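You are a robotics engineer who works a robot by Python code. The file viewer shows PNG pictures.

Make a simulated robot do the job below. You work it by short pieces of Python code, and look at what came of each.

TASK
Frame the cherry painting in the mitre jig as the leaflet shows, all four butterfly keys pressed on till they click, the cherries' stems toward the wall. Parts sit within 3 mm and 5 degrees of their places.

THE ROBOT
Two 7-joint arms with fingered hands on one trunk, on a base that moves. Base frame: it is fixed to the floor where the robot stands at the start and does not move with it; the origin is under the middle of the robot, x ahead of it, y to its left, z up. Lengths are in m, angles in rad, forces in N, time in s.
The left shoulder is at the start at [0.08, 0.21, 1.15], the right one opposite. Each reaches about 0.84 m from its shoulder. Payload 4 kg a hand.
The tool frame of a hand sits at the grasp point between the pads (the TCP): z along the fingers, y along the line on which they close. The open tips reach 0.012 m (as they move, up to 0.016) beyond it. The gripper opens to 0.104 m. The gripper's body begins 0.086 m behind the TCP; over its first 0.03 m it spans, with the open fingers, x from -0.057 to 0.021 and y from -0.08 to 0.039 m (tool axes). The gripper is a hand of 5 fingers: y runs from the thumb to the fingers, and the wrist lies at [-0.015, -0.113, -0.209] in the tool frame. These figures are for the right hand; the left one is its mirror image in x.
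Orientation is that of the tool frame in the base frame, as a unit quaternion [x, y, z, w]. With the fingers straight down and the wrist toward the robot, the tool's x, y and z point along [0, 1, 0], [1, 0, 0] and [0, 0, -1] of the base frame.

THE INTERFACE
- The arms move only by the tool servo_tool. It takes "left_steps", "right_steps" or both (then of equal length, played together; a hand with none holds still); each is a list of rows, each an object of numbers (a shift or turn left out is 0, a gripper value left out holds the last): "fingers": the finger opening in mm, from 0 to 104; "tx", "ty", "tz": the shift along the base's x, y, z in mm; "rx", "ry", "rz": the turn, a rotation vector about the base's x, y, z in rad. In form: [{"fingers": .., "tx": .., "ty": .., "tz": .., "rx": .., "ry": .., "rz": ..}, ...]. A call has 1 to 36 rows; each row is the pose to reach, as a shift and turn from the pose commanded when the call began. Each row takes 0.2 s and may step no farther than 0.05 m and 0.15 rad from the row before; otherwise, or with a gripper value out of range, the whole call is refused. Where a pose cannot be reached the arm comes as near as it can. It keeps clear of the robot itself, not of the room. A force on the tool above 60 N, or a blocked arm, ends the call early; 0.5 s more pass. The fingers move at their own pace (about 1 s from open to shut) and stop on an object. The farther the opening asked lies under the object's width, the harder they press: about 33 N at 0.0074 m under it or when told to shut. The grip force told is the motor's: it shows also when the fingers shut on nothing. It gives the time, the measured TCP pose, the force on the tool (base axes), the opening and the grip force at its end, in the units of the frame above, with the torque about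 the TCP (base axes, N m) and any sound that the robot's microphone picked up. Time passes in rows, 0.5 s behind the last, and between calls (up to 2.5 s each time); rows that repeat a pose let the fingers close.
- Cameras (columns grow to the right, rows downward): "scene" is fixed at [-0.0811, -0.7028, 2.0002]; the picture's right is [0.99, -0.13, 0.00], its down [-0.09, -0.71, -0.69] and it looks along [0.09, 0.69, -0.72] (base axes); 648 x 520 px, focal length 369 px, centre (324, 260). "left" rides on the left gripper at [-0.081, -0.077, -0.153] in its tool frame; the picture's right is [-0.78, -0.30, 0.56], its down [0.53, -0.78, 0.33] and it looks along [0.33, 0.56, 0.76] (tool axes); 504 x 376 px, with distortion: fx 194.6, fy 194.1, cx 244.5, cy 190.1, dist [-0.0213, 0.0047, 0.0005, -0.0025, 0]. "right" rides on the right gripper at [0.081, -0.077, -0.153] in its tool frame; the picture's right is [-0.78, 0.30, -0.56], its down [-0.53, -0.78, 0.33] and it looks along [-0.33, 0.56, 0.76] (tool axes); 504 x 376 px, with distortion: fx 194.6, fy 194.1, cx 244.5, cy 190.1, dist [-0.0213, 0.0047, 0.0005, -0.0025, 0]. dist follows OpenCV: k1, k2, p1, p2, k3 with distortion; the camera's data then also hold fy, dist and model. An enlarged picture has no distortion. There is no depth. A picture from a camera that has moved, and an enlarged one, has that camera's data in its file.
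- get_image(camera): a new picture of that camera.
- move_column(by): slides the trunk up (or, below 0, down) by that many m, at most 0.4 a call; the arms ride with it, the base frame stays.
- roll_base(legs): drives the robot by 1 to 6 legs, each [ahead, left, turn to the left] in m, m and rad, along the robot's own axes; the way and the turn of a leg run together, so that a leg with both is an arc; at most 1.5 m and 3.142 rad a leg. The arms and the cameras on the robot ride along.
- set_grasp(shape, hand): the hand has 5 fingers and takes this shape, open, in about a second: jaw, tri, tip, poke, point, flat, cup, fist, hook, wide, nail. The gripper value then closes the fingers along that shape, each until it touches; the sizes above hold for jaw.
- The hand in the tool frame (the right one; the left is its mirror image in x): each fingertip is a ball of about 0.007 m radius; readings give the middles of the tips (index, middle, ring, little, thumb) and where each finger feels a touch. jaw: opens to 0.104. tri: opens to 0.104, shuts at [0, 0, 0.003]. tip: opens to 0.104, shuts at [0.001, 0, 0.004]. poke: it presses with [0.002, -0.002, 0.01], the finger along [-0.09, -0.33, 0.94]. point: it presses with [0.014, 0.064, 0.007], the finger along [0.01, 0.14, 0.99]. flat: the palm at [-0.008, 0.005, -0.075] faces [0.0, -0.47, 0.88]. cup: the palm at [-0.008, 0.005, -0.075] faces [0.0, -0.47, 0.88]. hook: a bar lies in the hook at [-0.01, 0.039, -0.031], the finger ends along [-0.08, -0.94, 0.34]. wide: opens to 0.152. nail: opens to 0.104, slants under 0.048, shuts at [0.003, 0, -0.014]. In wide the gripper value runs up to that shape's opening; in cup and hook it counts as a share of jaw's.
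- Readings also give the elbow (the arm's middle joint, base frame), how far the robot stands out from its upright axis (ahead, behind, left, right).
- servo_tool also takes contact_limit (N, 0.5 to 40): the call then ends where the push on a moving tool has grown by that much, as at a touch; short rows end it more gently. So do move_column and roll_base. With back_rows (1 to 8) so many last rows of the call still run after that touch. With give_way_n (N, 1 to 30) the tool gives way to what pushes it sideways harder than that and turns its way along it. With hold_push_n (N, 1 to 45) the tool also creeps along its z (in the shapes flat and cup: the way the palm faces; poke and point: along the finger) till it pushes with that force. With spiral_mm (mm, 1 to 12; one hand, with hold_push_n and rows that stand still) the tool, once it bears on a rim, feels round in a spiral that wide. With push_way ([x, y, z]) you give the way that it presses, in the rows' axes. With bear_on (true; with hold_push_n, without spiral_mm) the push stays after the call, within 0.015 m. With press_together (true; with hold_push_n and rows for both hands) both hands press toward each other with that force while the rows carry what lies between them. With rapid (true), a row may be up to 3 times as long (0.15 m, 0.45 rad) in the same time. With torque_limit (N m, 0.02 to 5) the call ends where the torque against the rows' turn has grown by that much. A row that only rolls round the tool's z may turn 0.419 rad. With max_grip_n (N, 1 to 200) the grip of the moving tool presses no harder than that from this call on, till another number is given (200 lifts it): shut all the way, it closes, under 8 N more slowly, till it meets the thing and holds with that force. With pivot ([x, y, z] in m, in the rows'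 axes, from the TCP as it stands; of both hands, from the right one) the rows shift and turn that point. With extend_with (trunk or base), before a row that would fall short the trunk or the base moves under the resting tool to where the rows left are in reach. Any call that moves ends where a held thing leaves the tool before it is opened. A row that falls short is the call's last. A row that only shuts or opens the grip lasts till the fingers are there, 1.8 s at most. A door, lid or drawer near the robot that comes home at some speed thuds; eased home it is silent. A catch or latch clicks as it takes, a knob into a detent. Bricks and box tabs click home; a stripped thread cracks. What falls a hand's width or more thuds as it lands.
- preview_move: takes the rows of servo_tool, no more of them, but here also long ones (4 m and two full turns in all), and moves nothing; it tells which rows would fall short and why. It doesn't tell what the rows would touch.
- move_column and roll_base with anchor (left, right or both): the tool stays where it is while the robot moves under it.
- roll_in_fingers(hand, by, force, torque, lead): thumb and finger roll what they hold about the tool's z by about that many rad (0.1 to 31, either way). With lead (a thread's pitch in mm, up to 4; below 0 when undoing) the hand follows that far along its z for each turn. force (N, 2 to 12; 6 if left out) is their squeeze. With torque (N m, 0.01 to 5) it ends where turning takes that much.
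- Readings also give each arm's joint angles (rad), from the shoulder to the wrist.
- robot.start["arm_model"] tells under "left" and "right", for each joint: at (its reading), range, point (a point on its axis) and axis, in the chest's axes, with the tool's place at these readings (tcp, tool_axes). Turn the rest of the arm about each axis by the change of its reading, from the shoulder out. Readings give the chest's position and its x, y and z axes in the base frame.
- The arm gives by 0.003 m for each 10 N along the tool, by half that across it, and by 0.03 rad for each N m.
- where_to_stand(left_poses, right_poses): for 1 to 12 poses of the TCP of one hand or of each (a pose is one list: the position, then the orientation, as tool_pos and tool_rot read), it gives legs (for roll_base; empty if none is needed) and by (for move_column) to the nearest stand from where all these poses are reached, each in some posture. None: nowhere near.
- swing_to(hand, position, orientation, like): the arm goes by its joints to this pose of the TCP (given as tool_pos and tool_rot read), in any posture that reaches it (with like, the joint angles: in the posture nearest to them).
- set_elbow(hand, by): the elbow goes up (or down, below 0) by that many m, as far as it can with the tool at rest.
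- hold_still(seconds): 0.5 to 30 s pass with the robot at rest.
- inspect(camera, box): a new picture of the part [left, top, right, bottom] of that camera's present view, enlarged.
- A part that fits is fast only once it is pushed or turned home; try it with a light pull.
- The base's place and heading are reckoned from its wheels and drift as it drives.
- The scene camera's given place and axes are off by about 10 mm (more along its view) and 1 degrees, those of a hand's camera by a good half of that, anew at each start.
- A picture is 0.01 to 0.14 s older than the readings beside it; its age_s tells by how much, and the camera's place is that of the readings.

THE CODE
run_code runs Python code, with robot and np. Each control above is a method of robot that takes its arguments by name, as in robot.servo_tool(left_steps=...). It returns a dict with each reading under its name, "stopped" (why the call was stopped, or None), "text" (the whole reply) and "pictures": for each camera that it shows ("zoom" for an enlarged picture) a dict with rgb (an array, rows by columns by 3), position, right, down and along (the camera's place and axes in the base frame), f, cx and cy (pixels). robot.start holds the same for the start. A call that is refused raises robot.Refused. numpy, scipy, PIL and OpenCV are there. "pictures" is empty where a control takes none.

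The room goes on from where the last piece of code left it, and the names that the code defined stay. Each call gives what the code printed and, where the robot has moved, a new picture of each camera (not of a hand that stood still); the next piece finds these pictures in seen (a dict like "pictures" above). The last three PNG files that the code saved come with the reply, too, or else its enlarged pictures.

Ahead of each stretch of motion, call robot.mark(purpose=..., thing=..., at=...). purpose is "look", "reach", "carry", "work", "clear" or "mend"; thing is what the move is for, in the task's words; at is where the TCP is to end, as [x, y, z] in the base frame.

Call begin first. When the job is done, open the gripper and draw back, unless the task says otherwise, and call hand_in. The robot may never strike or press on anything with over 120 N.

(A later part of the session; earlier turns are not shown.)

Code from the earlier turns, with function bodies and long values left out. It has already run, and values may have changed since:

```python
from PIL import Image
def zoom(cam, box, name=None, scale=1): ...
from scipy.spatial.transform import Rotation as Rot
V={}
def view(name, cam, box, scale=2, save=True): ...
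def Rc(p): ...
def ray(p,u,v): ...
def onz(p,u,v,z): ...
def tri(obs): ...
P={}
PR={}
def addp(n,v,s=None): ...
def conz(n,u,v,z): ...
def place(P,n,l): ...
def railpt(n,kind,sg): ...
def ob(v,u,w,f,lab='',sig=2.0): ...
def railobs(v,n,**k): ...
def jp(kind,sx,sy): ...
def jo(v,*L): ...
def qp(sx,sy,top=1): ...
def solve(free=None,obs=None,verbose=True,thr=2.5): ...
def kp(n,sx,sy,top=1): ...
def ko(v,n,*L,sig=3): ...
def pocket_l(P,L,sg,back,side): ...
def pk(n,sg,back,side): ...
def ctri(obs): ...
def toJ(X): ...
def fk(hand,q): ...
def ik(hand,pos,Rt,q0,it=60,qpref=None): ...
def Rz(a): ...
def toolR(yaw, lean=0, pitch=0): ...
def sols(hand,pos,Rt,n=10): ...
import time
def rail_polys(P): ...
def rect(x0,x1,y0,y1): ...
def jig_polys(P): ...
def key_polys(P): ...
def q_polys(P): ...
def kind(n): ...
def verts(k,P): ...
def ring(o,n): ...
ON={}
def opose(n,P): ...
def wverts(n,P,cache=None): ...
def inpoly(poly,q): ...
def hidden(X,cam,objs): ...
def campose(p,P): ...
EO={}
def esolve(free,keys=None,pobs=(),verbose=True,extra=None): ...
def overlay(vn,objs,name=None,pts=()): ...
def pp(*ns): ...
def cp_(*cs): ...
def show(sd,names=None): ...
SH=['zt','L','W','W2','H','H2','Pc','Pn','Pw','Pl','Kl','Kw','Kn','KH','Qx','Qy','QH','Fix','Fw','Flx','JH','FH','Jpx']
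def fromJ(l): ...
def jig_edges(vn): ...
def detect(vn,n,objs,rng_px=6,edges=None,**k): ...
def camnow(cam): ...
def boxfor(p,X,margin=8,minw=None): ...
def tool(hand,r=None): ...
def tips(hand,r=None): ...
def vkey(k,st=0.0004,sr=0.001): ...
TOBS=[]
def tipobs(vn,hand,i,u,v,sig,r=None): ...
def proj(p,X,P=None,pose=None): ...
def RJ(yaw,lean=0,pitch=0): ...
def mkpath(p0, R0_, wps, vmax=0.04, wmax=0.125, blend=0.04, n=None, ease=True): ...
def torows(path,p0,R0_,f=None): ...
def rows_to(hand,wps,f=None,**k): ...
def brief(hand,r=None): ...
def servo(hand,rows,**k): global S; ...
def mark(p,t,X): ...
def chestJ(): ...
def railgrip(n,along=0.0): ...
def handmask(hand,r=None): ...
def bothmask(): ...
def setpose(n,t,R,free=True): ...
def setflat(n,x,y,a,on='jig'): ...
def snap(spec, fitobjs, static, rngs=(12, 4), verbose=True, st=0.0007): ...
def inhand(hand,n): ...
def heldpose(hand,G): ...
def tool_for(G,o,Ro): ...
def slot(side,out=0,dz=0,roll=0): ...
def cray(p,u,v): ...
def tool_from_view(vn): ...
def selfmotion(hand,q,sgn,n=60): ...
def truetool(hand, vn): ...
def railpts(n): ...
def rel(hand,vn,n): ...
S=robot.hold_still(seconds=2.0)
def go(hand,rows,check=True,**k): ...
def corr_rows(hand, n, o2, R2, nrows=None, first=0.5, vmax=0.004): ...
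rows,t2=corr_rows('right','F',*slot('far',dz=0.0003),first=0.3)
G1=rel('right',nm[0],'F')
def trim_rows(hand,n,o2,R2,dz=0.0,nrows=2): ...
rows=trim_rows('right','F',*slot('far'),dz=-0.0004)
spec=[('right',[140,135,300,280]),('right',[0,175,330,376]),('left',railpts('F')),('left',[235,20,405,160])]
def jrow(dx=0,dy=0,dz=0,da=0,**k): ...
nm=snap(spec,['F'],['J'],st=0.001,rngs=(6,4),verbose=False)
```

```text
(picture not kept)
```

```python
def jig_edges(vn):
    cam=campose(V[vn],P)[0]; X=wverts('J',P); E=ring(0,4); c0=X[:4].mean(0)
    for f in range(1,5):
        c=X[8*f:8*f+4].mean(0)
        for i,j in ring(8*f,4):
            m=(X[i]+X[j])/2; nn=(m-c)/np.linalg.norm(m-c); d=(cam-m)/np.linalg.norm(cam-m)
            inner=np.linalg.norm(X[i]-X[j])>0.05 and nn[:2]@(c0-c)[:2]>0
            if nn@d>0.08: E.append((i+4,j+4))
            elif nn@d<-0.08 and not inner: E.append((i,j))
    return E
for (vn,n) in list(EO):
    if n=='J':
        ok=set(jig_edges(vn)); EO[(vn,n)]=[o for o in EO[(vn,n)] if (o[0],o[1]) in ok]
# each look at the held rail gets its own instance
for k in (109,110,111,112):
    n=f'F{k}'; setpose(n,*opose('F',P))
    if k==109: P[n+'_z']=0.0213; PR[n+'_z']=(0.0213,0.004)
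    for key in list(EO):
        if key[1]=='F' and key[0][1:4]==str(k): EO[(key[0],n)]=EO.pop(key)
for key in list(EO):
    if key[0][1:4] in ('101','104','105','106','107','108') and key[1]!='J' or key[0]=='T' or (key[0][1:4]=='103' and key[1]!='J' and False): EO.pop(key)
setflat('C2a',P['C_x'],P['C_y'],P['C_a'],'table')
for key in list(EO):
    if key[1]=='C2': EO[(key[0],'C')]=EO.pop(key)
    if key[1]=='D2': EO[(key[0],'D2a')]=EO.pop(key)
setflat('D2a',P['D2_x'],P['D2_y'],P['D2_a'],'table')
PR['JH']=(0.012,0.002)
vkey('vR1',0.0007,0.002);vkey('vL1',0.0007,0.002);vkey('vR0',0.0007,0.002);vkey('vL0',0.0007,0.002)
for vn in ['R10','R11','R12','R13']: V[vn]['vkey']='vR1'
for vn in ['L10','L11']: V[vn]['vkey']='vL1'
for vn in ['R1','R2','R3']: V[vn]['vkey']='vR0'
for vn in ['L1','L2','L3']: V[vn]['vkey']='vL0'
keys=[k for k in EO if EO[k] and not(k[0][1:4] in ('101','104','105','106','107','108'))]
vks=sorted({V[k[0]].get('vkey') for k in keys}-{None}); insts=sorted({k[1] for k in keys}); print(vks,insts)
t0=time.time(); sd=esolve(SH+pp(*insts)+cp_('scene','left','right')+['E_x','E_y','E_a']+cp_(*vks),keys=keys,pobs=TOBS,verbose=False); print(time.time()-t0)
show(sd,SH+pp('J')+cp_('scene','left','right'))
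def rep(n):
    t,R=opose(n,P); print(n,'J(mm)',(toJ(t)*1000).round(2),'ang %.2f'%((np.degrees(P[n+'_a']-P['J_a'])+180)%360-180),'tilt',np.degrees([P.get(n+'_rx',0),P.get(n+'_ry',0)]).round(2))
for k in (109,110,111,112): rep(f'F{k}')
for v in vks: print(v,(np.array([P[q] for q in cp_(v)])*1000).round(2))
```

```text
['vL0', 'vL1', 'vL2', 'vR0', 'vR1', 'vR2', 'vl102', 'vl109', 'vl110', 'vl111', 'vl112', 'vr102', 'vr103', 'vr109', 'vr110', 'vr111', 'vr112'] ['A', 'B', 'C', 'D', 'D2a', 'F109', 'F110', 'F111', 'F112', 'J', 'K1', 'K2', 'K3', 'K4', 'Q']
48.2557737827301
{'zt': (0.7999, 0.0007), 'L': (0.1643, 0.0002), 'W': (0.0299, 0.0001), 'W2': (0.044, 0.0001), 'H': (0.0188, 0.0001), 'H2': (0.0077, 0.0001), 'Pc': (0.0254, 0.0001), 'Pn': (0.0037, 0.0001), 'Pw': (0.0068, 0.0001), 'Pl': (0.0112, 0.0), 'Kl': (0.0108, 0.0), 'Kw': (0.0063, 0.0), 'Kn': (0.0033, 0.0), 'KH': (0.0155, 0.0001), 'Qx': (0.051, 0.0001), 'Qy': (0.051, 0.0001), 'QH': (0.0186, 0.0002), 'Fix': (0.0835, 0.0001), 'Fw': (0.0134, 0.0001), 'Flx': (0.0702, 0.0001), 'JH': (0.0114, 0.0001), 'FH': (0.0184, 0.0001), 'Jpx': (0.1047, 0.0001), 'J_x': (0.5582, 0.0004), 'J_y': (0.2902, 0.0003), 'J_a': (0.2035, 0.0015), 'scene_t0': (0.0035, 0.0019), 'scene_t1': (0.0047, 0.0012), 'scene_t2': (0.0037, 0.0019), 'scene_w0': (0.0164, 0.0006), 'scene_w1': (-0.008, 0.0011), 'scene_w2': (-0.0109, 0.0011), 'left_t0': (-0.0042, 0.0004), 'left_t1': (0.0003, 0.0004), 'left_t2': (0.0141, 0.0007), 'left_w0': (0.0081, 0.0012), 'left_w1': (0.0036, 0.0011), 'left_w2': (-0.0002, 0.0013), 'right_t0': (-0.0052, 0.0004), 'right_t1': (0.0025, 0.0004), 'right_t2': (-0.0066, 0.0006), 'right_w0': (0.0095, 0.0012), 'right_w1': (0.0014, 0.0011), 'right_w2': (-0.0012, 0.0013)}
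F109 J(mm) [82.42  0.09 21.2 ] ang 90.75 tilt [ 0.54 -1.39]
F110 J(mm) [82.65 -0.9  12.26] ang 89.53 tilt [-0.5   0.18]
F111 J(mm) [82.52  0.79 12.2 ] ang 89.96 tilt [-0.42  0.2 ]
F112 J(mm) [82.48 -0.06 12.34] ang 89.45 tilt [-0.42  0.15]
vL0 [ 0.14 -0.14  0.15 -1.14 -0.22 -0.17]
vL1 [-0.29 -0.11 -0.16 -1.66  0.36  0.05]
vL2 [-0.11  0.05 -0.33 -0.74 -0.2   0.11]
vR0 [-0.13  0.13  0.74  1.37  0.15  0.75]
vR1 [-0.07 -0.1   0.92  1.57 -0.21  1.2 ]
vR2 [-0.29 -0.1  -0.24 -0.23  0.52  0.65]
vl102 [ 0.73 -0.4  -0.04  0.07  1.69 -0.83]
vl109 [ 0.04 -0.04 -0.48 -0.55  0.34 -0.39]
vl110 [-0.26 -0.11 -0.16  0.36 -0.39 -0.07]
vl111 [-0.34 -0.2  -0.15  0.44 -0.7   0.15]
vl112 [-0.43 -0.27  0.02  1.03 -0.89 -0.05]
vr102 [ 0.04  0.9   0.33  1.41 -0.24  0.12]
vr103 [-0.43 -0.72 -0.27  0.71 -0.66 -1.  ]
vr109 [ 1.12  0.75 -0.39 -0.52 -1.07  0.78]
vr110 [ 0.19 -0.08  0.01 -0.85 -0.34 -0.7 ]
vr111 [ 0.04  0.34 -0.79  0.23  0.31  0.19]
vr112 [ 0.56  0.4   0.21 -0.16 -0.09 -0.45]
at 41 s; pictures: none, as the robot has not moved
```

```python
P['JZ']=0.0122
def opose(n,P):
    z=P['zt']+P.get(n+'_z',0)+(P['JZ'] if ON.get(n)=='jig' else 0)
    R=Rz(P[n+'_a'])
    if n+'_rx' in P: R=R@Rot.from_rotvec([P[n+'_rx'],P[n+'_ry'],0]).as_matrix()
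    return np.array([P[n+'_x'],P[n+'_y'],z]),R
def slot(side,out=0,dz=0,roll=0):
    a={'far':90,'near':-90,'left':180,'right':0}[side]; R=Rz(P['J_a']+np.radians(a))
    return fromJ((0,0,P['JZ']+dz))-R[:,1]*(P['L']/2+out), R@Rot.from_rotvec([np.radians(roll),0,0]).as_matrix()
t,R=tool('right')
mark('clear','first frame rail',t+[0,0,0.03])
rows=[jrow(0,0,0,0.4),jrow(0,0,0,0.4),jrow(0,0,0,0.4,fingers=36),jrow(0,0,6,0.4),jrow(0,0,18,0.4),jrow(0,0,30,0.4)]
servo('right',rows)
setflat('F',P['F112_x'],P['F112_y'],P['F112_a'])
nm=snap([('right',railpts('F')),('right',[0,150,330,376]),('left',railpts('F')),('left',[235,20,405,160])],['F'],['J'],st=0.001,rngs=(10,4))
overlay(nm[0],['F','J'],'T1'); overlay(nm[2],['F','J'],'T2')
```

```text
right stop: None | J [0.0659 0.0002 0.062 ] yaw 0.05 z [ 0.021 -0.019 -1.   ] F [0.4, -0.5, 0.4] M [-0.02, 0.0, -0.01] w 0.0373 gf 0.1 t 42.8
    right_fingertips: [[0.0083, 0.0244, 0.0033], [-0.0092, 0.0249, 0.0034], [-0.0247, -0.0066, -0.0591], [-0.0372, -0.008, -0.0633], [0.0007, -0.0261, 0.0035]]
    right_joint angles: [-1.164, 0.258, 0.485, 1.466, -0.565, -1.187, 0.733]
    right_elbow: [0.3185, 0.043, 1.0135]
    right joints allow a turn about the tool's z of: [2.269, -3.316]
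edges {'R113a:F': (10, 0.1), 'R113a:J': (2, 0.4), 'R113b:F': (10, 0.4), 'R113b:J': (8, 0.2), 'L113c:F': (12, 0.2), 'L113c:J': (6, 0.4), 'L113d:F': (10, 0.1), 'L113d:J': (15, 0.7)}
F J(mm) [82.22 -0.2  12.2 ] ang 89.60 tilt [0. 0.] sd [0.1, 0.16, 1.56]
vr113 [ 0.6   0.34 -0.65 -0.59  0.19  1.03]
vl113 [-0.18 -0.31 -0.16  0.56 -0.71 -0.25]
at 43 s; pictures: scene, right, T1.png, T2.png
```

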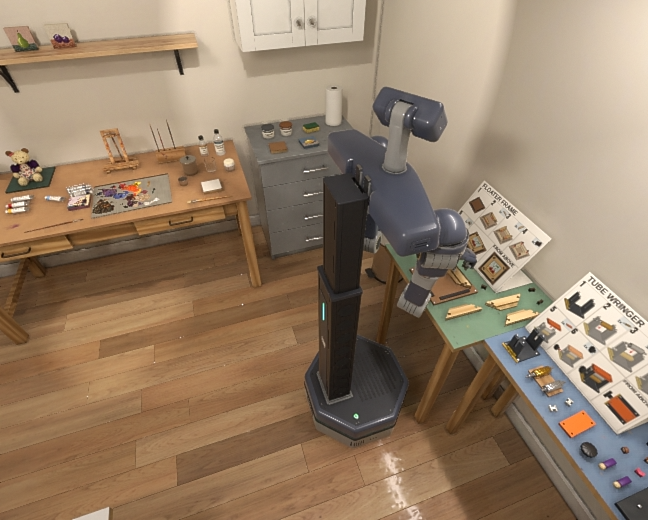

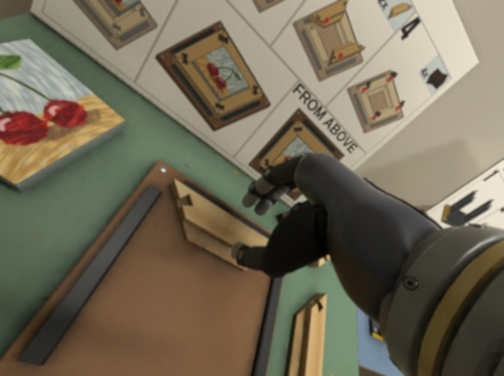

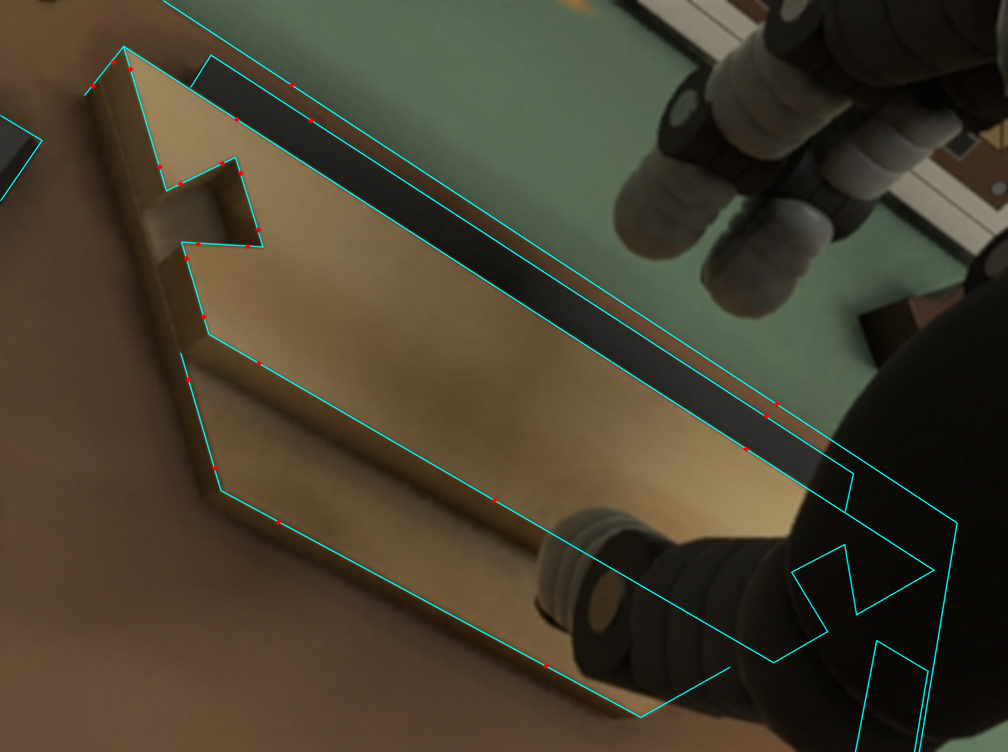

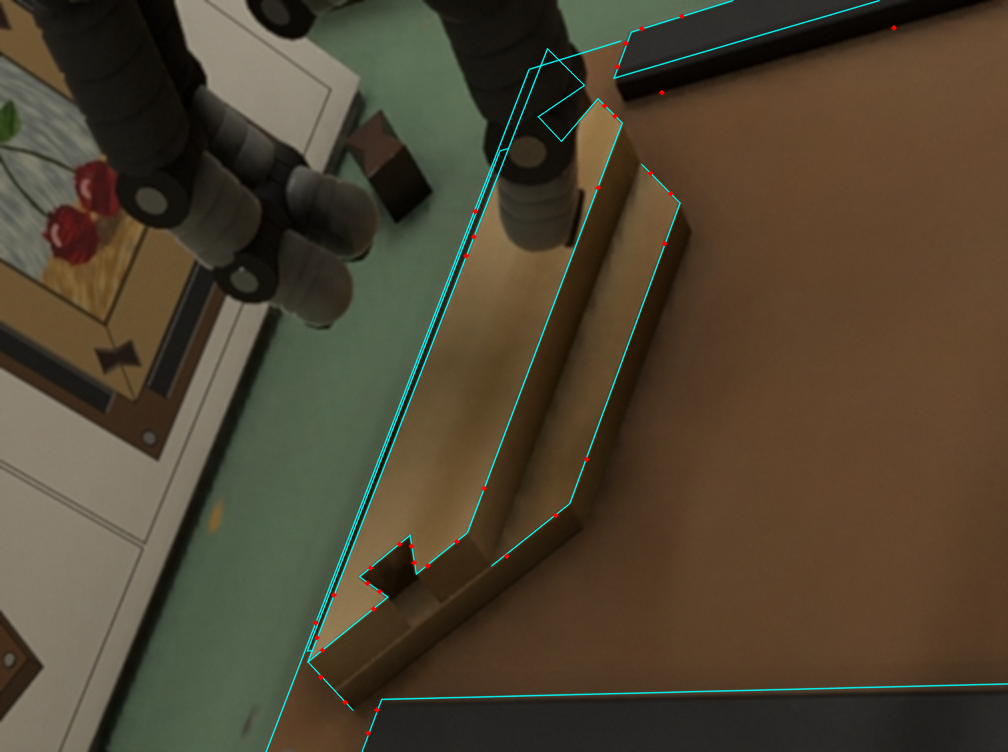

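```python
def tipsin(hand,vn,n):
    t,R=truetool(hand,vn); o,Ro=opose(n,P); return (np.array(S[hand+'_fingertips'])[[0,1,4]]@R.T+t-o)@Ro
def blank(): Image.new('RGB',(8,8)).save('T1.png')
g,a=railgrip('C2'); Rg=RJ(a+90,0,-1.0)
mark('reach','second frame rail',g+[0,0,0.019])
rows=rows_to('right',[(g+[0,0,0.055],Rg),(g+[0,0,0.033],Rg)],f=36,blend=0.015,vmax=0.03)
r=go('right',rows)
nm=snap([('right',[160,135,310,280]),('right',[190,40,350,170]),('scene',railpts('C2')),('left',[290,0,400,70]),('left',[235,20,405,160])],['C2'],['J','F'],st=0.001,rngs=(8,4))
print(tipsin('right',nm[0],'C2')); overlay(nm[0],['C2','J'],'T1')
```

```text
right stop: None | J [-0.018  -0.1705  0.0333] yaw 88.89 z [-0.004  0.015 -1.   ] F [-0.7, -0.5, -0.6] M [0.0, -0.01, -0.02] w 0.0373 gf 0.1 t 46.4
    right_fingertips: [[0.0083, 0.0244, 0.0033], [-0.0092, 0.0249, 0.0034], [-0.0249, -0.0076, -0.0556], [-0.0364, -0.008, -0.0618], [0.0007, -0.0261, 0.0035]]
    right_joint angles: [-0.677, 0.084, 0.853, 1.562, 0.595, -1.707, -1.665]
    right_elbow: [0.3122, 0.0042, 1.0068]
    right joints allow a turn about the tool's z of: [3.142, -0.524]
edges {'R114a:C2': (11, 0.3), 'R114a:J': (3, 1.3), 'R114a:F': (3, 0.2), 'R114b:J': (9, 0.8), 'R114b:F': (7, 0.4), 'S114c:C2': (8, 0.6), 'S114c:J': (2, 2.6), 'S114c:F': (8, 0.5), 'L114d:C2': (13, 0.1), 'L114d:J': (7, 0.8), 'L114e:C2': (4, 0.0), 'L114e:J': (14, 0.7), 'L114e:F': (13, 0.1)}
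C2 J(mm) [ -18.25 -186.69    0.  ] ang -1.34 tilt [0. 0.] sd [0.15, 0.13, 1.56]
vl114 [ 0.29 -0.12  0.4   0.76  1.34 -0.35]
vr114 [-0.78  1.45 -0.05 -0.52 -0.94 -1.32]
[[-0.0088  0.039   0.0317]
 [ 0.0087  0.0396  0.0315]
 [-0.0011 -0.0114  0.0307]]
at 46 s; pictures: scene, right, T1.png
```

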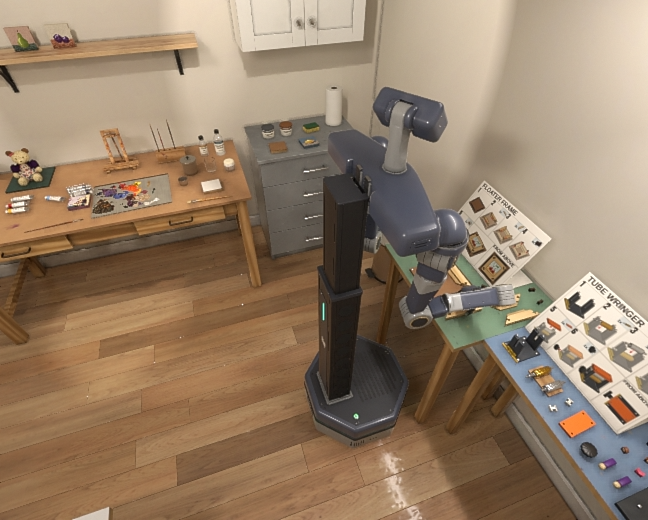

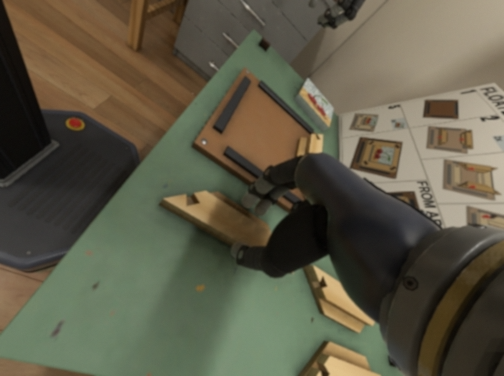

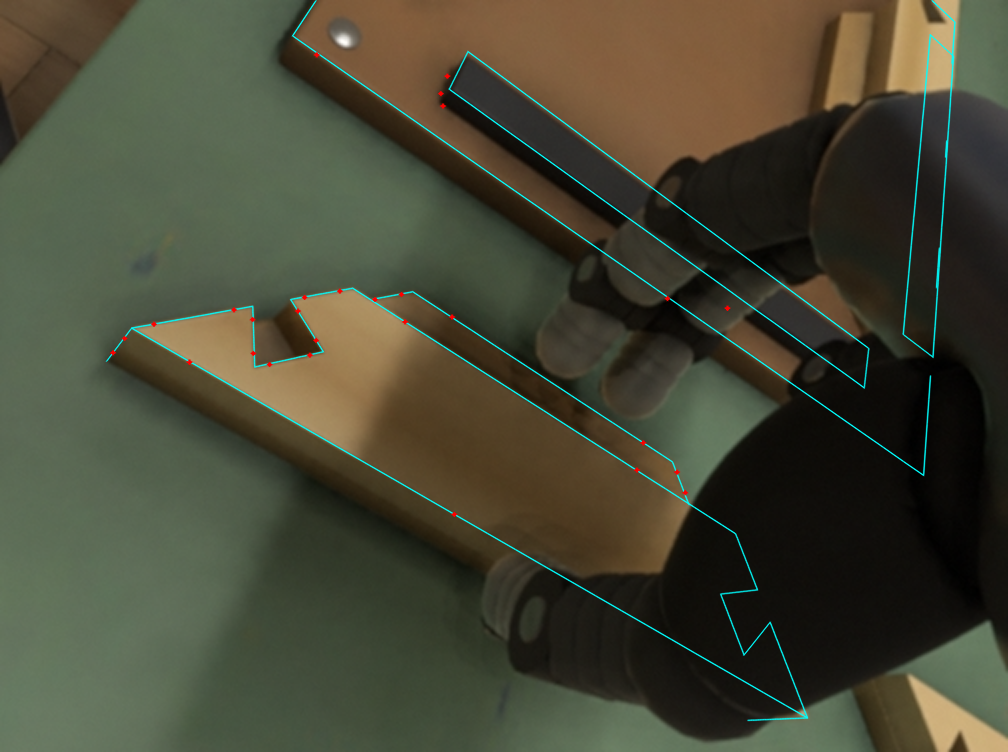

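```python
rows=[jrow(0,0.4,-3),jrow(0,0.7,-7.5),jrow(0,0.7,-12),jrow(0,0.7,-14.5),jrow(0,0.7,-15.6)]
servo('right',rows,contact_limit=4)
nm=snap([('right',[160,135,310,280]),('right',[190,40,350,170]),('scene',railpts('C2')),('left',[290,0,400,70]),('left',[235,20,405,160])],['C2'],['J','F'],st=0.001,rngs=(8,4),verbose=False)
print(tipsin('right',nm[0],'C2')); blank()
```

```text
right stop: None | J [-0.018  -0.1707  0.0201] yaw 88.78 z [-0.004  0.017 -1.   ] F [-0.5, 0.5, 4.2] M [0.08, 0.0, 0.03] w 0.0375 gf 0.2 t 47.9
    right_fingertips: [[0.0083, 0.0244, 0.0033], [-0.0092, 0.0249, 0.0034], [-0.0249, -0.0076, -0.0556], [-0.0364, -0.008, -0.0618], [0.0007, -0.0261, 0.0035]]
    right_touch: [[0.0119, 0.0261, 0.0125], [-0.0133, 0.0242, 0.0107], -, -, -]
    right_joint angles: [-0.674, 0.079, 0.85, 1.515, 0.599, -1.663, -1.693]
    right_elbow: [0.3118, -0.0009, 1.0068]
    right joints allow a turn about the tool's z of: [3.316, -0.698]
C2 J(mm) [ -18.24 -186.76    0.  ] ang -1.38 tilt [0. 0.] sd [0.14, 0.13, 1.61]
vr115 [ 0.25 -0.5   0.23 -0.97 -0.79 -0.79]
vl115 [ 0.17 -0.08  0.32  0.57  1.11 -0.38]
[[-0.0084  0.0394  0.0171]
 [ 0.0091  0.04    0.017 ]
 [-0.0007 -0.011   0.0161]]
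at 48 s; pictures: scene, right, T1.png
```

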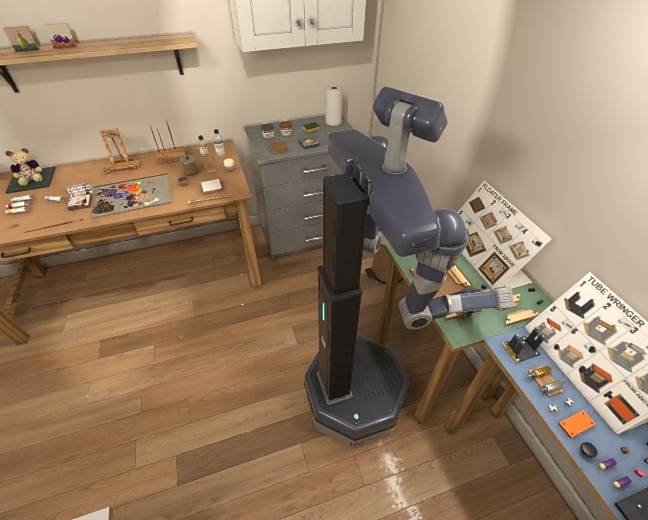

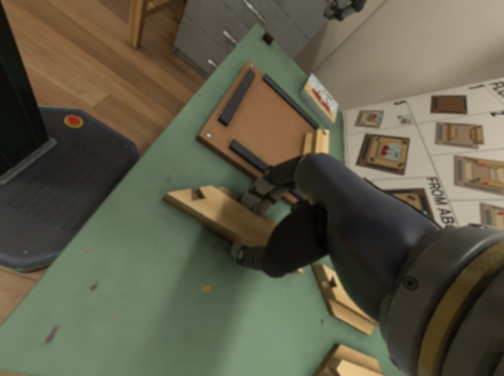

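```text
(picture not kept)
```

```python
rows=[dict(tz=0.9),dict(tz=0.9,fingers=0)]
servo('right',rows,max_grip_n=6)
nm=snap([('right',[160,135,310,280]),('right',[190,40,350,170]),('scene',railpts('C2')),('left',[290,0,400,70]),('left',[235,20,405,160])],['C2'],['J','F'],st=0.001,rngs=(8,4),verbose=False)
print(tipsin('right',nm[0],'C2')); blank()
```

```text
right stop: None | J [-0.0182 -0.1706  0.0202] yaw 88.89 z [-0.006  0.019 -1.   ] F [0.0, 2.3, 2.5] M [0.04, -0.02, 0.02] w 0.0279 gf 5.6 t 49.1
    right_fingertips: [[0.0082, 0.0179, 0.0043], [-0.0091, 0.0191, 0.0039], [-0.0249, -0.0073, -0.0576], [-0.0365, -0.0082, -0.063], [0.0003, -0.0224, 0.0027]]
    right_touch: [[0.009, 0.0144, 0.005], [-0.0099, 0.0154, 0.0069], -, -, [0.0003, -0.0154, 0.0023]]
    right_joint angles: [-0.672, 0.079, 0.85, 1.515, 0.6, -1.665, -1.693]
    right_elbow: [0.3118, -0.0009, 1.0068]
    right joints allow a turn about the tool's z of: [3.316, -0.698]
C2 J(mm) [ -18.3  -187.77    0.  ] ang -0.98 tilt [0. 0.] sd [0.15, 0.13, 1.72]
vl116 [ 0.14 -0.11  0.37  0.76  1.14 -0.46]
vr116 [ 0.15 -0.34  0.23 -0.63 -1.08 -0.71]
[[-0.0082  0.0342  0.0162]
 [ 0.0091  0.0354  0.0166]
 [-0.0005 -0.0061  0.017 ]]
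at 49 s; pictures: scene, right, T1.png
```

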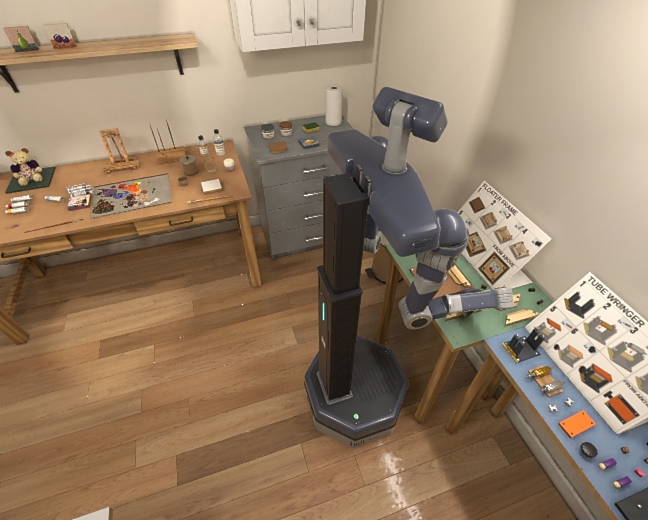

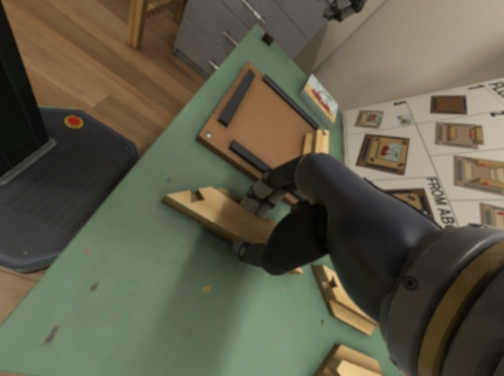

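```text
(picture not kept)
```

```python
G=rel('right',nm[0],'C2')
tp,Rp=tool_for(G,*slot('near',dz=0.009))
mark('carry','second frame rail to the near side of the jig',tp)
servo('right',[dict(tz=1),dict(tz=3),dict(tz=6),dict(tz=8)])
setpose('N',*heldpose('right',G))
nm=snap([('right',[160,135,310,280]),('right',[190,40,350,170]),('scene',railpts('N')),('left',[290,0,400,70]),('left',[235,20,405,160])],['N'],['J','F'],st=0.001,rngs=(8,4),verbose=False)
print(tipsin('right',nm[0],'N')); G=rel('right',nm[0],'N'); blank()
```

```text
right stop: None | J [-0.0179 -0.1714  0.0269] yaw 88.89 z [-0.006  0.017 -1.   ] F [-0.1, 0.1, -0.6] M [-0.01, 0.03, 0.01] w 0.0278 gf 6.1 t 50.2
    right_fingertips: [[0.0082, 0.0179, 0.0043], [-0.0085, 0.0186, 0.0022], [-0.0254, -0.0061, -0.0654], [-0.036, -0.0064, -0.0705], [0.0003, -0.0224, 0.0027]]
    right_touch: [[0.0093, 0.0135, 0.0042], [-0.0084, 0.0143, 0.0035], -, -, [-0.0002, -0.0155, 0.0033]]
    right_joint angles: [-0.67, 0.08, 0.848, 1.539, 0.599, -1.686, -1.677]
    right_elbow: [0.3093, -0.0019, 1.0094]
    right joints allow a turn about the tool's z of: [3.142, -0.698]
N J(mm) [ -18.04 -187.94    7.39] ang -1.45 tilt [ 0.15 -0.27] sd [0.17, 0.18, 1.99, 0.2, 5.18, 1.83]
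vl117 [ 0.08 -0.    0.14  0.2   0.66 -0.26]
vr117 [-0.57  0.99  1.55  0.3  -1.88 -0.7 ]
[[-0.0083  0.034   0.0163]
 [ 0.0084  0.0347  0.0183]
 [-0.0003 -0.0063  0.0174]]
at 50 s; pictures: scene, right, T1.png
```

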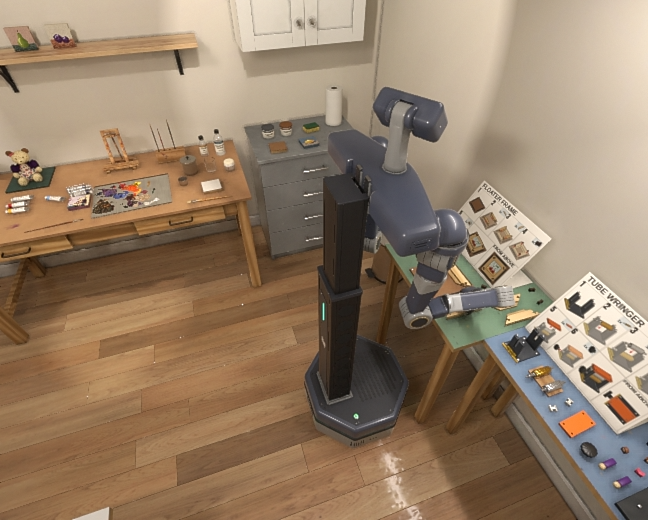

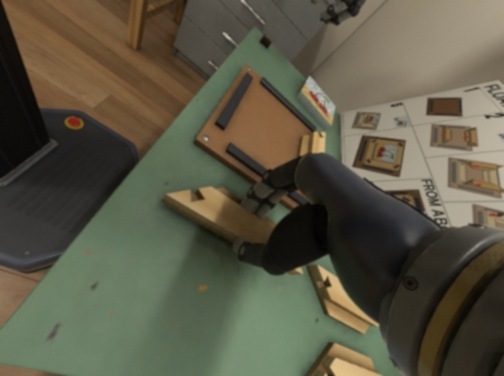

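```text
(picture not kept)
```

```python
tp,Rp=tool_for(G,*slot('near',out=0.0003,dz=0.009)); t,R=tool('right')
rows=rows_to('right',[(t+[0,0,0.024],R),(tp+[0,0,0.010],Rp),(tp,Rp)],blend=0.012,vmax=0.02,wmax=0.1)
r=go('right',rows)
if r:
    setpose('N',*heldpose('right',G))
    nm=snap([('right',[140,135,300,280]),('right',[60,60,330,260]),('left',railpts('N')),('left',[235,20,405,160]),('scene',wverts('J',P))],['N'],['J','F'],st=0.001)
    print(tipsin('right',nm[0],'N')); G=rel('right',nm[0],'N')
    overlay(nm[1],['F','N','J'],'T1'); overlay(nm[3],['F','N','J'],'T2')
```

```text
right stop: None | J [-0.0676  0.0011  0.041 ] yaw 0.43 z [ 0.017  0.004 -1.   ] F [-0.2, -0.2, -0.8] M [0.0, -0.03, 0.0] w 0.0277 gf 5.8 t 54.6
    right_fingertips: [[0.0091, 0.0189, 0.004], [-0.0074, 0.0194, 0.0033], [-0.0254, -0.0042, -0.0658], [-0.0365, -0.0067, -0.0714], [-0.0009, -0.0224, 0.0028]]
    right_touch: [[0.0092, 0.0141, 0.0041], [-0.009, 0.0141, 0.0031], -, -, [0.0002, -0.0161, 0.0032]]
    right_joint angles: [-0.908, -0.047, -0.202, 1.681, -0.606, -1.339, 1.154]
    right_elbow: [0.3058, -0.0494, 1.0069]
    right joints allow a turn about the tool's z of: [2.618, -4.363]
edges {'R118a:N': (10, 0.3), 'R118a:J': (5, 0.6), 'R118a:F': (4, 0.1), 'R118b:N': (9, 0.1), 'R118b:J': (7, 0.6), 'R118b:F': (9, 0.3), 'L118c:N': (14, 0.1), 'L118c:J': (8, 0.5), 'L118c:F': (10, 0.2), 'L118d:N': (14, 0.2), 'L118d:J': (13, 0.6), 'L118d:F': (13, 0.2), 'S118e:N': (1, 0.4), 'S118e:J': (6, 0.5), 'S118e:F': (11, 0.6)}
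N J(mm) [-82.26   0.63  21.46] ang -88.89 tilt [-0.08 -0.1 ] sd [0.18, 0.16, 1.5, 0.27, 4.75, 2.1]
vl118 [-0.1  -0.08 -0.31  0.37 -0.67 -0.63]
vr118 [ 0.31  1.54  0.43 -1.02 -0.78 -0.66]
[[-0.0091  0.0348  0.0173]
 [ 0.0074  0.0351  0.0179]
 [ 0.0004 -0.0066  0.0178]]
at 55 s; pictures: scene, right, T1.png, T2.png
```

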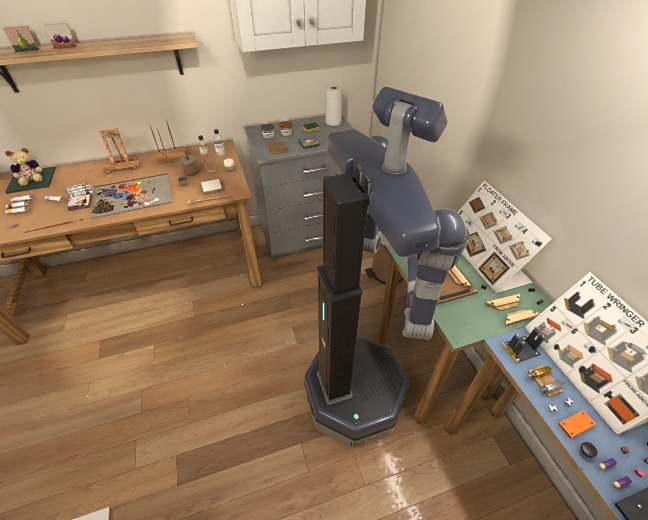

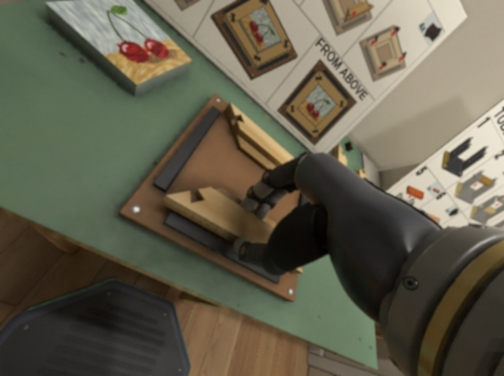

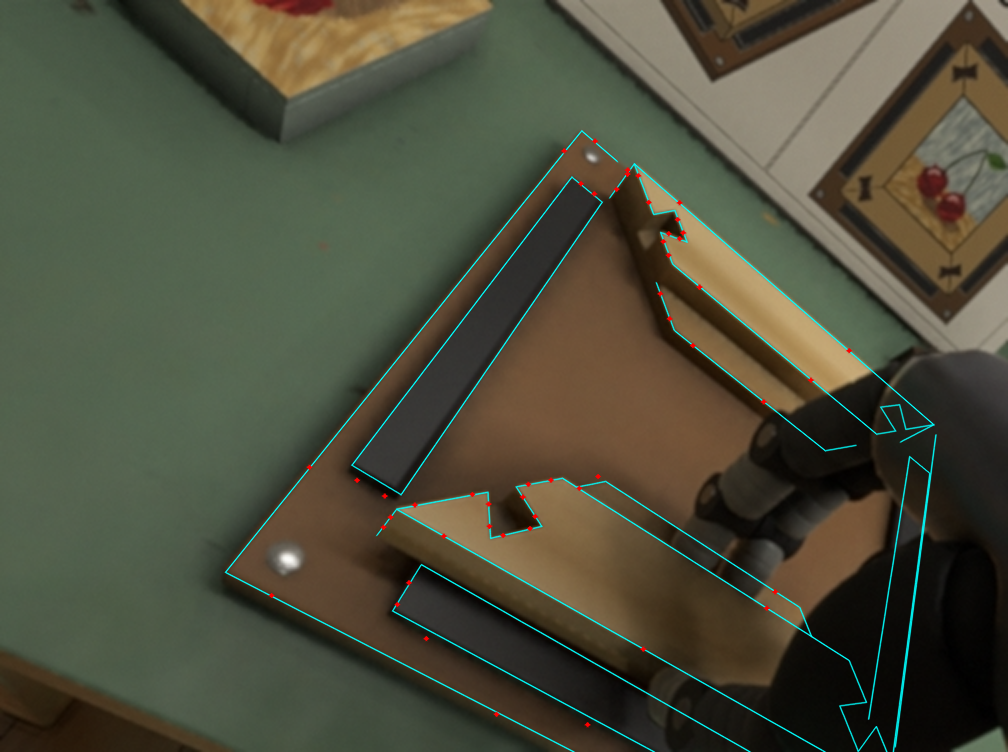

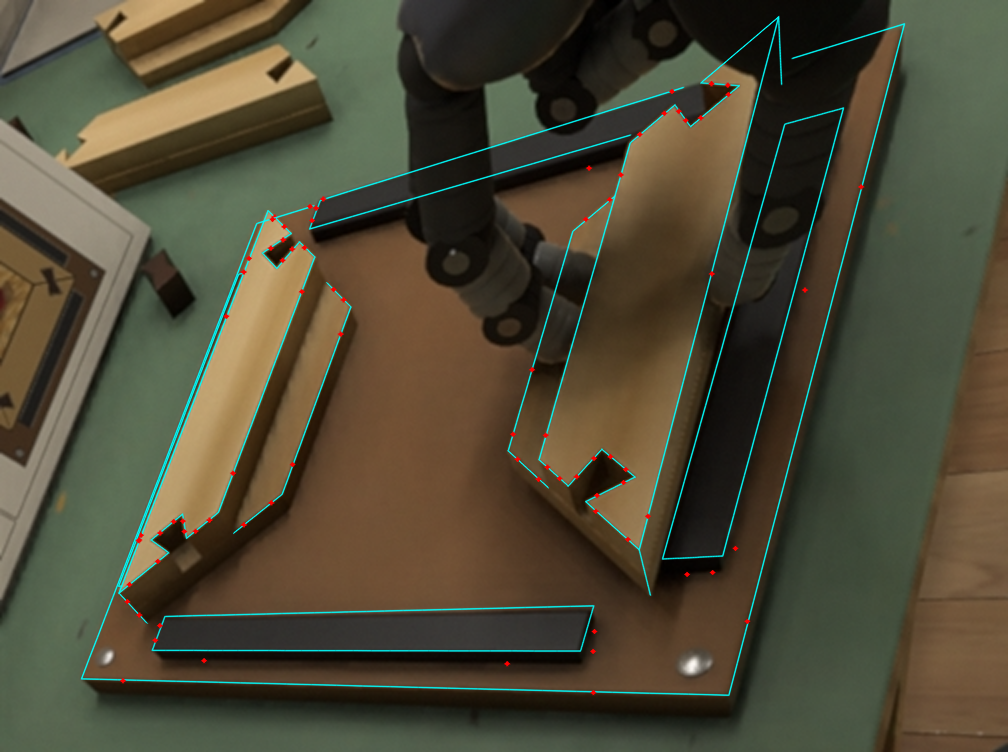

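```python
def jpose(x,y,a,dz=0): return fromJ((x/1000,y/1000,P['JZ']+dz/1000)),Rz(P['J_a']+np.radians(a))
TN=(-82.6,0.4,-90.25)
rows,t2=corr_rows('right','N',*jpose(*TN,dz=0.6),first=0.25)
servo('right',rows,contact_limit=6)
setpose('N',*heldpose('right',G))
spec=[('right',[140,135,300,280]),('right',[60,60,330,260]),('left',railpts('N')),('left',[235,20,405,160])]
nm=snap(spec,['N'],['J','F'],st=0.001,verbose=False); G=rel('right',nm[0],'N'); blank()
```

```text
right stop: None | J [-0.0669  0.0018  0.0343] yaw -0.95 z [ 0.013  0.003 -1.   ] F [1.5, 0.1, -0.2] M [-0.03, 0.01, -0.04] w 0.0277 gf 5.8 t 55.8
    right_fingertips: [[0.0091, 0.0189, 0.004], [-0.0074, 0.0194, 0.0033], [-0.0254, -0.0042, -0.0658], [-0.0365, -0.0067, -0.0714], [-0.0009, -0.0224, 0.0028]]
    right_touch: [[0.0091, 0.014, 0.0035], [-0.009, 0.0144, 0.0035], -, -, [-0.0004, -0.0157, 0.0034]]
    right_joint angles: [-0.908, -0.042, -0.206, 1.655, -0.614, -1.339, 1.196]
    right_elbow: [0.3056, -0.0487, 1.0081]
    right joints allow a turn about the tool's z of: [2.618, -4.363]
N J(mm) [-82.44   0.02  14.24] ang -90.09 tilt [-0.03 -0.58] sd [0.2, 0.17, 1.57, 0.3, 4.92, 2.36]
vl119 [-0.27 -0.16 -0.27  0.69 -0.97 -0.74]
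vr119 [ 0.82  0.43  0.72 -0.96 -1.3  -1.71]
at 56 s; pictures: scene, right, T1.png
```

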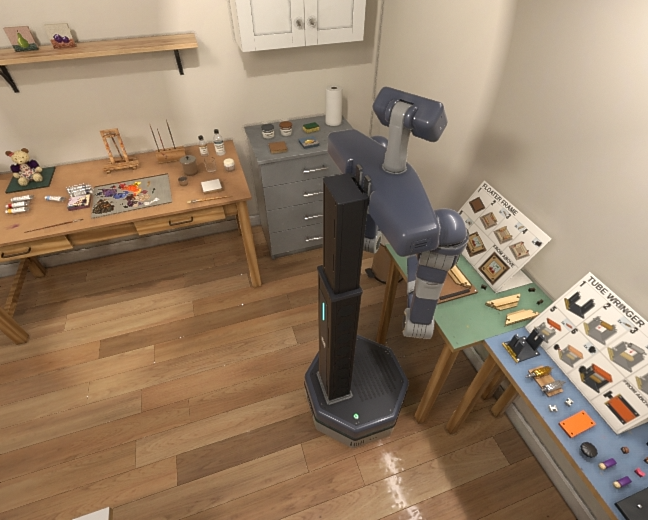

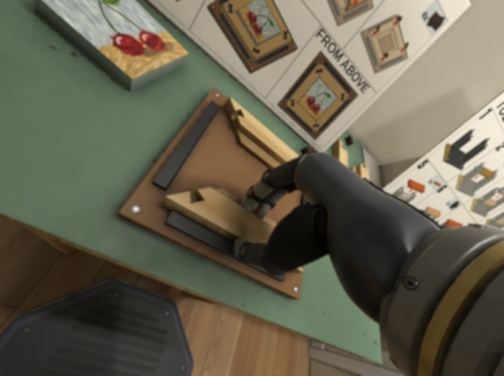

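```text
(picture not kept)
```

```python
servo('right',[jrow(0,0.1,-1.2),jrow(0,0.1,-2.4)])
setpose('N',*heldpose('right',G)); P['N_z']=0.0125; PR['N_z']=(0.0125,0.003)
nm=snap(spec,['N'],['J','F'],st=0.001,verbose=False); blank()
for n,al in (('A',0.012),('B',-0.02)):
    g,a=railgrip(n,al); print(n,toJ(g),a)
```

```text
right stop: None | J [-0.0666  0.0012  0.0309] yaw -0.95 z [ 0.014  0.001 -1.   ] F [-0.1, -0.5, 0.3] M [0.03, -0.05, 0.04] w 0.0278 gf 6.2 t 56.5
    right_fingertips: [[0.0091, 0.0189, 0.004], [-0.0092, 0.0186, 0.0041], [-0.0254, -0.0042, -0.0658], [-0.0365, -0.0067, -0.0714], [-0.0004, -0.0215, 0.0022]]
    right_touch: [[0.009, 0.0139, 0.0045], [-0.0105, 0.0142, 0.0046], -, -, [-0.0007, -0.0157, 0.002]]
    right_joint angles: [-0.908, -0.042, -0.206, 1.644, -0.616, -1.333, 1.199]
    right_elbow: [0.3056, -0.0487, 1.0081]
    right joints allow a turn about the tool's z of: [2.443, -4.363]
N J(mm) [-82.14   0.06  11.72] ang -90.31 tilt [ 0.3  -0.13] sd [0.21, 0.18, 1.63, 0.31, 5.04, 2.42]
vl120 [-0.39 -0.09 -0.21  0.71 -0.99 -0.51]
vr120 [ 0.13  0.94  1.   -0.75 -1.48 -0.35]
A [ 0.164  -0.1843  0.    ] 177.62024415635554
B [ 0.1654 -0.2676  0.    ] -1.0139525062176376
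at 56 s; pictures: scene, T1.png
```

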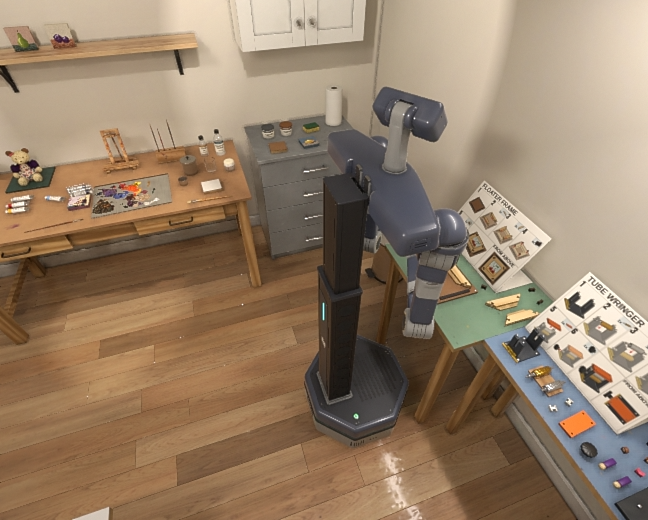

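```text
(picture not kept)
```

```python
for c in ('right','left','scene'):
    p=dict(robot.start['pictures'][c]); p['cam']=c; p['scale']=1; p['E0']=c!='scene'; V['start_'+c]=p
V['L0']['E0']=True
zt=P['zt']
X=ctri([('S9',996,50),('start_right',286,2)]); print('leaf2 top left',toJ(X[0]),X[1])
X=ctri([('S9',739,268),('R1',735,370),('L1',416,141)]); print('leaf2 bottom left',toJ(X[0]),X[1])
X=ctri([('S0',548,277),('L0',279,21)]);print('leaf1 top right',toJ(X[0]),X[1])
X=ctri([('S5',785,503),('R3',498,408)]);print('leaf1 bottom right',toJ(X[0]),X[1])
print('leaf1 back',toJ(conz('S4',463,45,zt)),'leaf2 back',toJ(conz('L1',108,64,zt)))
for o in ([('S9',703,299),('R1',862,487)],[('S9',787,272),('R1',877,377)],[('S1',548,805),('R1',868,487)],[('S1',803,722),('R1',886,376)]):
    X=ctri(o); print('post',toJ(X[0]),X[1])
# wall: its foot behind the table
print(toJ(conz('S9',640,625,0)),toJ(conz('S9',830,830,0)))
view('T1','scene',[500,260,600,340],1.6)
```

```text
leaf2 top left [ 0.3211 -0.3117  0.2653] [1.3, 1.3]
leaf2 bottom left [ 0.1743 -0.3102  0.0046] [1.7, 1.0, 1.6]
leaf1 top right [ 0.3243 -0.1292  0.264 ] [0.5, 0.5]
leaf1 bottom right [ 0.1721 -0.1311  0.004 ] [0.5, 0.5]
leaf1 back [ 0.3676 -0.1284  0.    ] leaf2 back [ 0.3646 -0.3105  0.    ]
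post [ 0.05   -0.366   0.0928] [0.2, 0.2]
post [ 0.1402 -0.366   0.0879] [3.4, 3.4]
post [ 0.0516 -0.3689  0.0936] [0.2, 0.2]
post [ 0.1357 -0.3689  0.0924] [1.1, 1.1]
[ 0.3337 -0.3809 -0.7999] [ 0.3959 -0.6648 -0.7999]
at 56 s; pictures: T1.png
```

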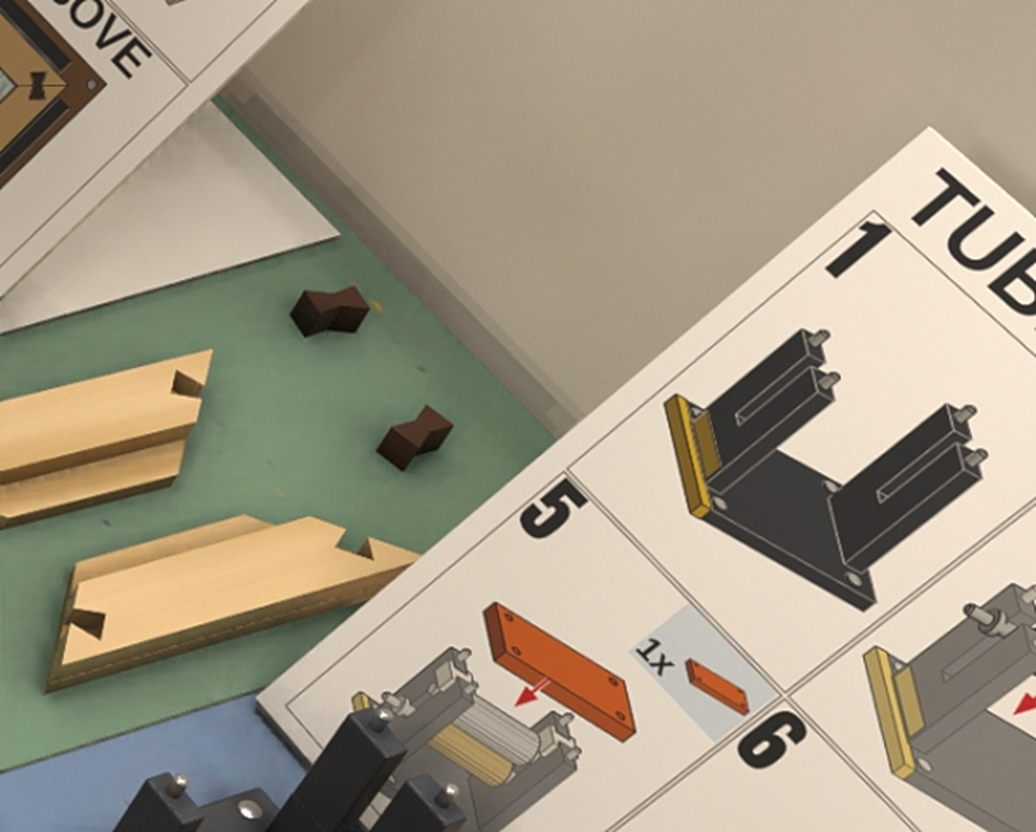

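```python
print('wall',toJ(conz('T1',262,85,0.1)),toJ(conz('T1',580,420,0.1)),toJ(conz('T1',262,85,0.0)))
def hspheres(hand,w):
    h=w/2000; ti=np.array([0.008,h+0.007,0.004]); tm=np.array([-0.009,h+0.007,0.004]); th=np.array([0,-h-0.007,0.003])
    L=[('index',ti,.008),('iDIP',ti+[0.003,0.011,-0.015],.0095),('iPIP',[0.013,0.5*h+0.033,-0.036],.01),('iMCP',[0.008,0.025,-0.08],.014),
       ('middle',tm,.008),('mDIP',tm+[0,0.016,-0.011],.0095),('mPIP',[-0.009,0.5*h+0.039,-0.034],.01),('mPP',[-0.009,0.25*h+0.034,-0.058],.01),('mMCP',[-0.01,0.028,-0.082],.013),
       ('rMCP',[-0.028,0.026,-0.083],.013),('lMCP',[-0.046,0.022,-0.088],.013),('rPIP',[-0.028,0.03,-0.045],.011),('lPIP',[-0.046,0.026,-0.052],.011),('rDIP',[-0.027,0.005,-0.04],.01),('lDIP',[-0.042,0.005,-0.046],.01),
       ('thumb',th,.009),('tIP',th+[0,-0.007,-0.017],.0105),('tMCP',[0,-0.035-0.4*h,-0.055],.014),('tbase',[0,-0.056,-0.1],.023),
       ('palm1',[0,-0.0,-0.108],.023),('palm2',[-0.035,-0.0,-0.108],.023),('palm3',[-0.015,-0.04,-0.125],.04),('flange',[-0.015,-0.072,-0.155],.047),('wrist',[-0.015,-0.113,-0.209],.064),('cam',[0.086,-0.085,-0.165],.028),('strut',[0.05,-0.09,-0.175],.015)]
    c=np.array([l[1] for l in L],float)
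    if hand=='left': c[:,0]*=-1
    return [l[0] for l in L],c,np.array([l[2] for l in L])
def segdist(q,a,b):
    a,b=np.array(a),np.array(b); u=np.clip(((q-a)@(b-a))/((b-a)@(b-a)),0,1); return np.linalg.norm(q-a-u[:,None]*(b-a),axis=1)
WEDGE=[(0.172,0),(0.172,0.004),(0.324,0.266),(0.368,0)]
def envdist(X,solid=True):
    q=X[:,[0,2]]
    if solid: d2=np.min([segdist(q,WEDGE[i],WEDGE[(i+1)%4]) for i in range(4)],0); d2=np.where(inpoly(WEDGE,q),0,d2)
    else: d2=np.minimum(segdist(q,WEDGE[1],WEDGE[2]),segdist(q,(0.172,0.002),(0.368,0.002)))
    D={'leaf1':np.hypot(d2,np.maximum(0,np.maximum(-0.130-X[:,1],X[:,1]-0.293))),'leaf2':np.hypot(d2,np.maximum(0,X[:,1]+0.309)),'wall':0.39-X[:,0]}
    for n,x in (('post1',0.051),('post2',0.137)):
        D[n]=np.linalg.norm(np.maximum(0,np.stack([abs(X[:,0]-x)-0.009,abs(X[:,1]+0.385)-0.026,X[:,2]-0.097],1)),axis=1)
    return D
def clearance(hand,path,w,solid=True,top=3):
    names,c,r=hspheres(hand,w); best={}
    for k,(t,R) in enumerate(path):
        X=(c@R.T+t-fromJ((0,0,0)))@Rz(P['J_a'])
        for o,d in envdist(X,solid).items():
            i=np.argmin(d-r); v=(round(float(d[i]-r[i])*1000,1),o,names[i],k)
            if o not in best or v<best[o]: best[o]=v
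    return sorted(best.values())[:top]
def path_to(hand,wps,**k):
    p0,R0_=tool(hand); return mkpath(p0,R0_,wps,**k)
gA,aA=railgrip('A'); RA=RJ(aA-90,0,-0.7); gB,aB=railgrip('B'); RB=RJ(aB+90,0,-1.2)
for g,Rg in ((gA,RA),(gB,RB)):
    for z in (0.019,0.033,0.06): print(z,clearance('right',[(g+[0,0,z],Rg)],36))
t,R=tool('right')
pth=path_to('right',[(t+[0,0,0.035],R),(gA+[0,0,0.058],RA),(gA+[0,0,0.033],RA)],blend=0.015,vmax=0.03)
print(len(pth),clearance('right',pth,37))
```

```text
wall [ 1.1098  0.4212 -0.6999] [ 1.101   0.116  -0.6999] [ 1.2118  0.4881 -0.7999]
0.019 [(4.2, 'leaf1', 'mPIP', 0), (35.8, 'leaf2', 'wrist', 0), (83.6, 'post2', 'wrist', 0)]
0.033 [(5.9, 'leaf1', 'mDIP', 0), (42.8, 'leaf2', 'wrist', 0), (93.8, 'post2', 'flange', 0)]
0.06 [(14.4, 'leaf1', 'mDIP', 0), (56.3, 'leaf2', 'wrist', 0), (112.4, 'post2', 'tbase', 0)]
0.019 [(-1.2, 'leaf2', 'tIP', 0), (31.7, 'post2', 'tbase', 0), (65.3, 'post1', 'cam', 0)]
0.033 [(2.9, 'leaf2', 'tIP', 0), (38.4, 'post2', 'tbase', 0), (78.2, 'post1', 'cam', 0)]
0.06 [(13.1, 'leaf2', 'thumb', 0), (49.8, 'post2', 'tMCP', 0), (84.3, 'leaf1', 'mPIP', 0)]
17 [(5.4, 'leaf1', 'mDIP', 16), (42.8, 'leaf2', 'wrist', 16), (93.8, 'post2', 'flange', 16)]
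at 56 s; pictures: none, as the robot has not moved
```

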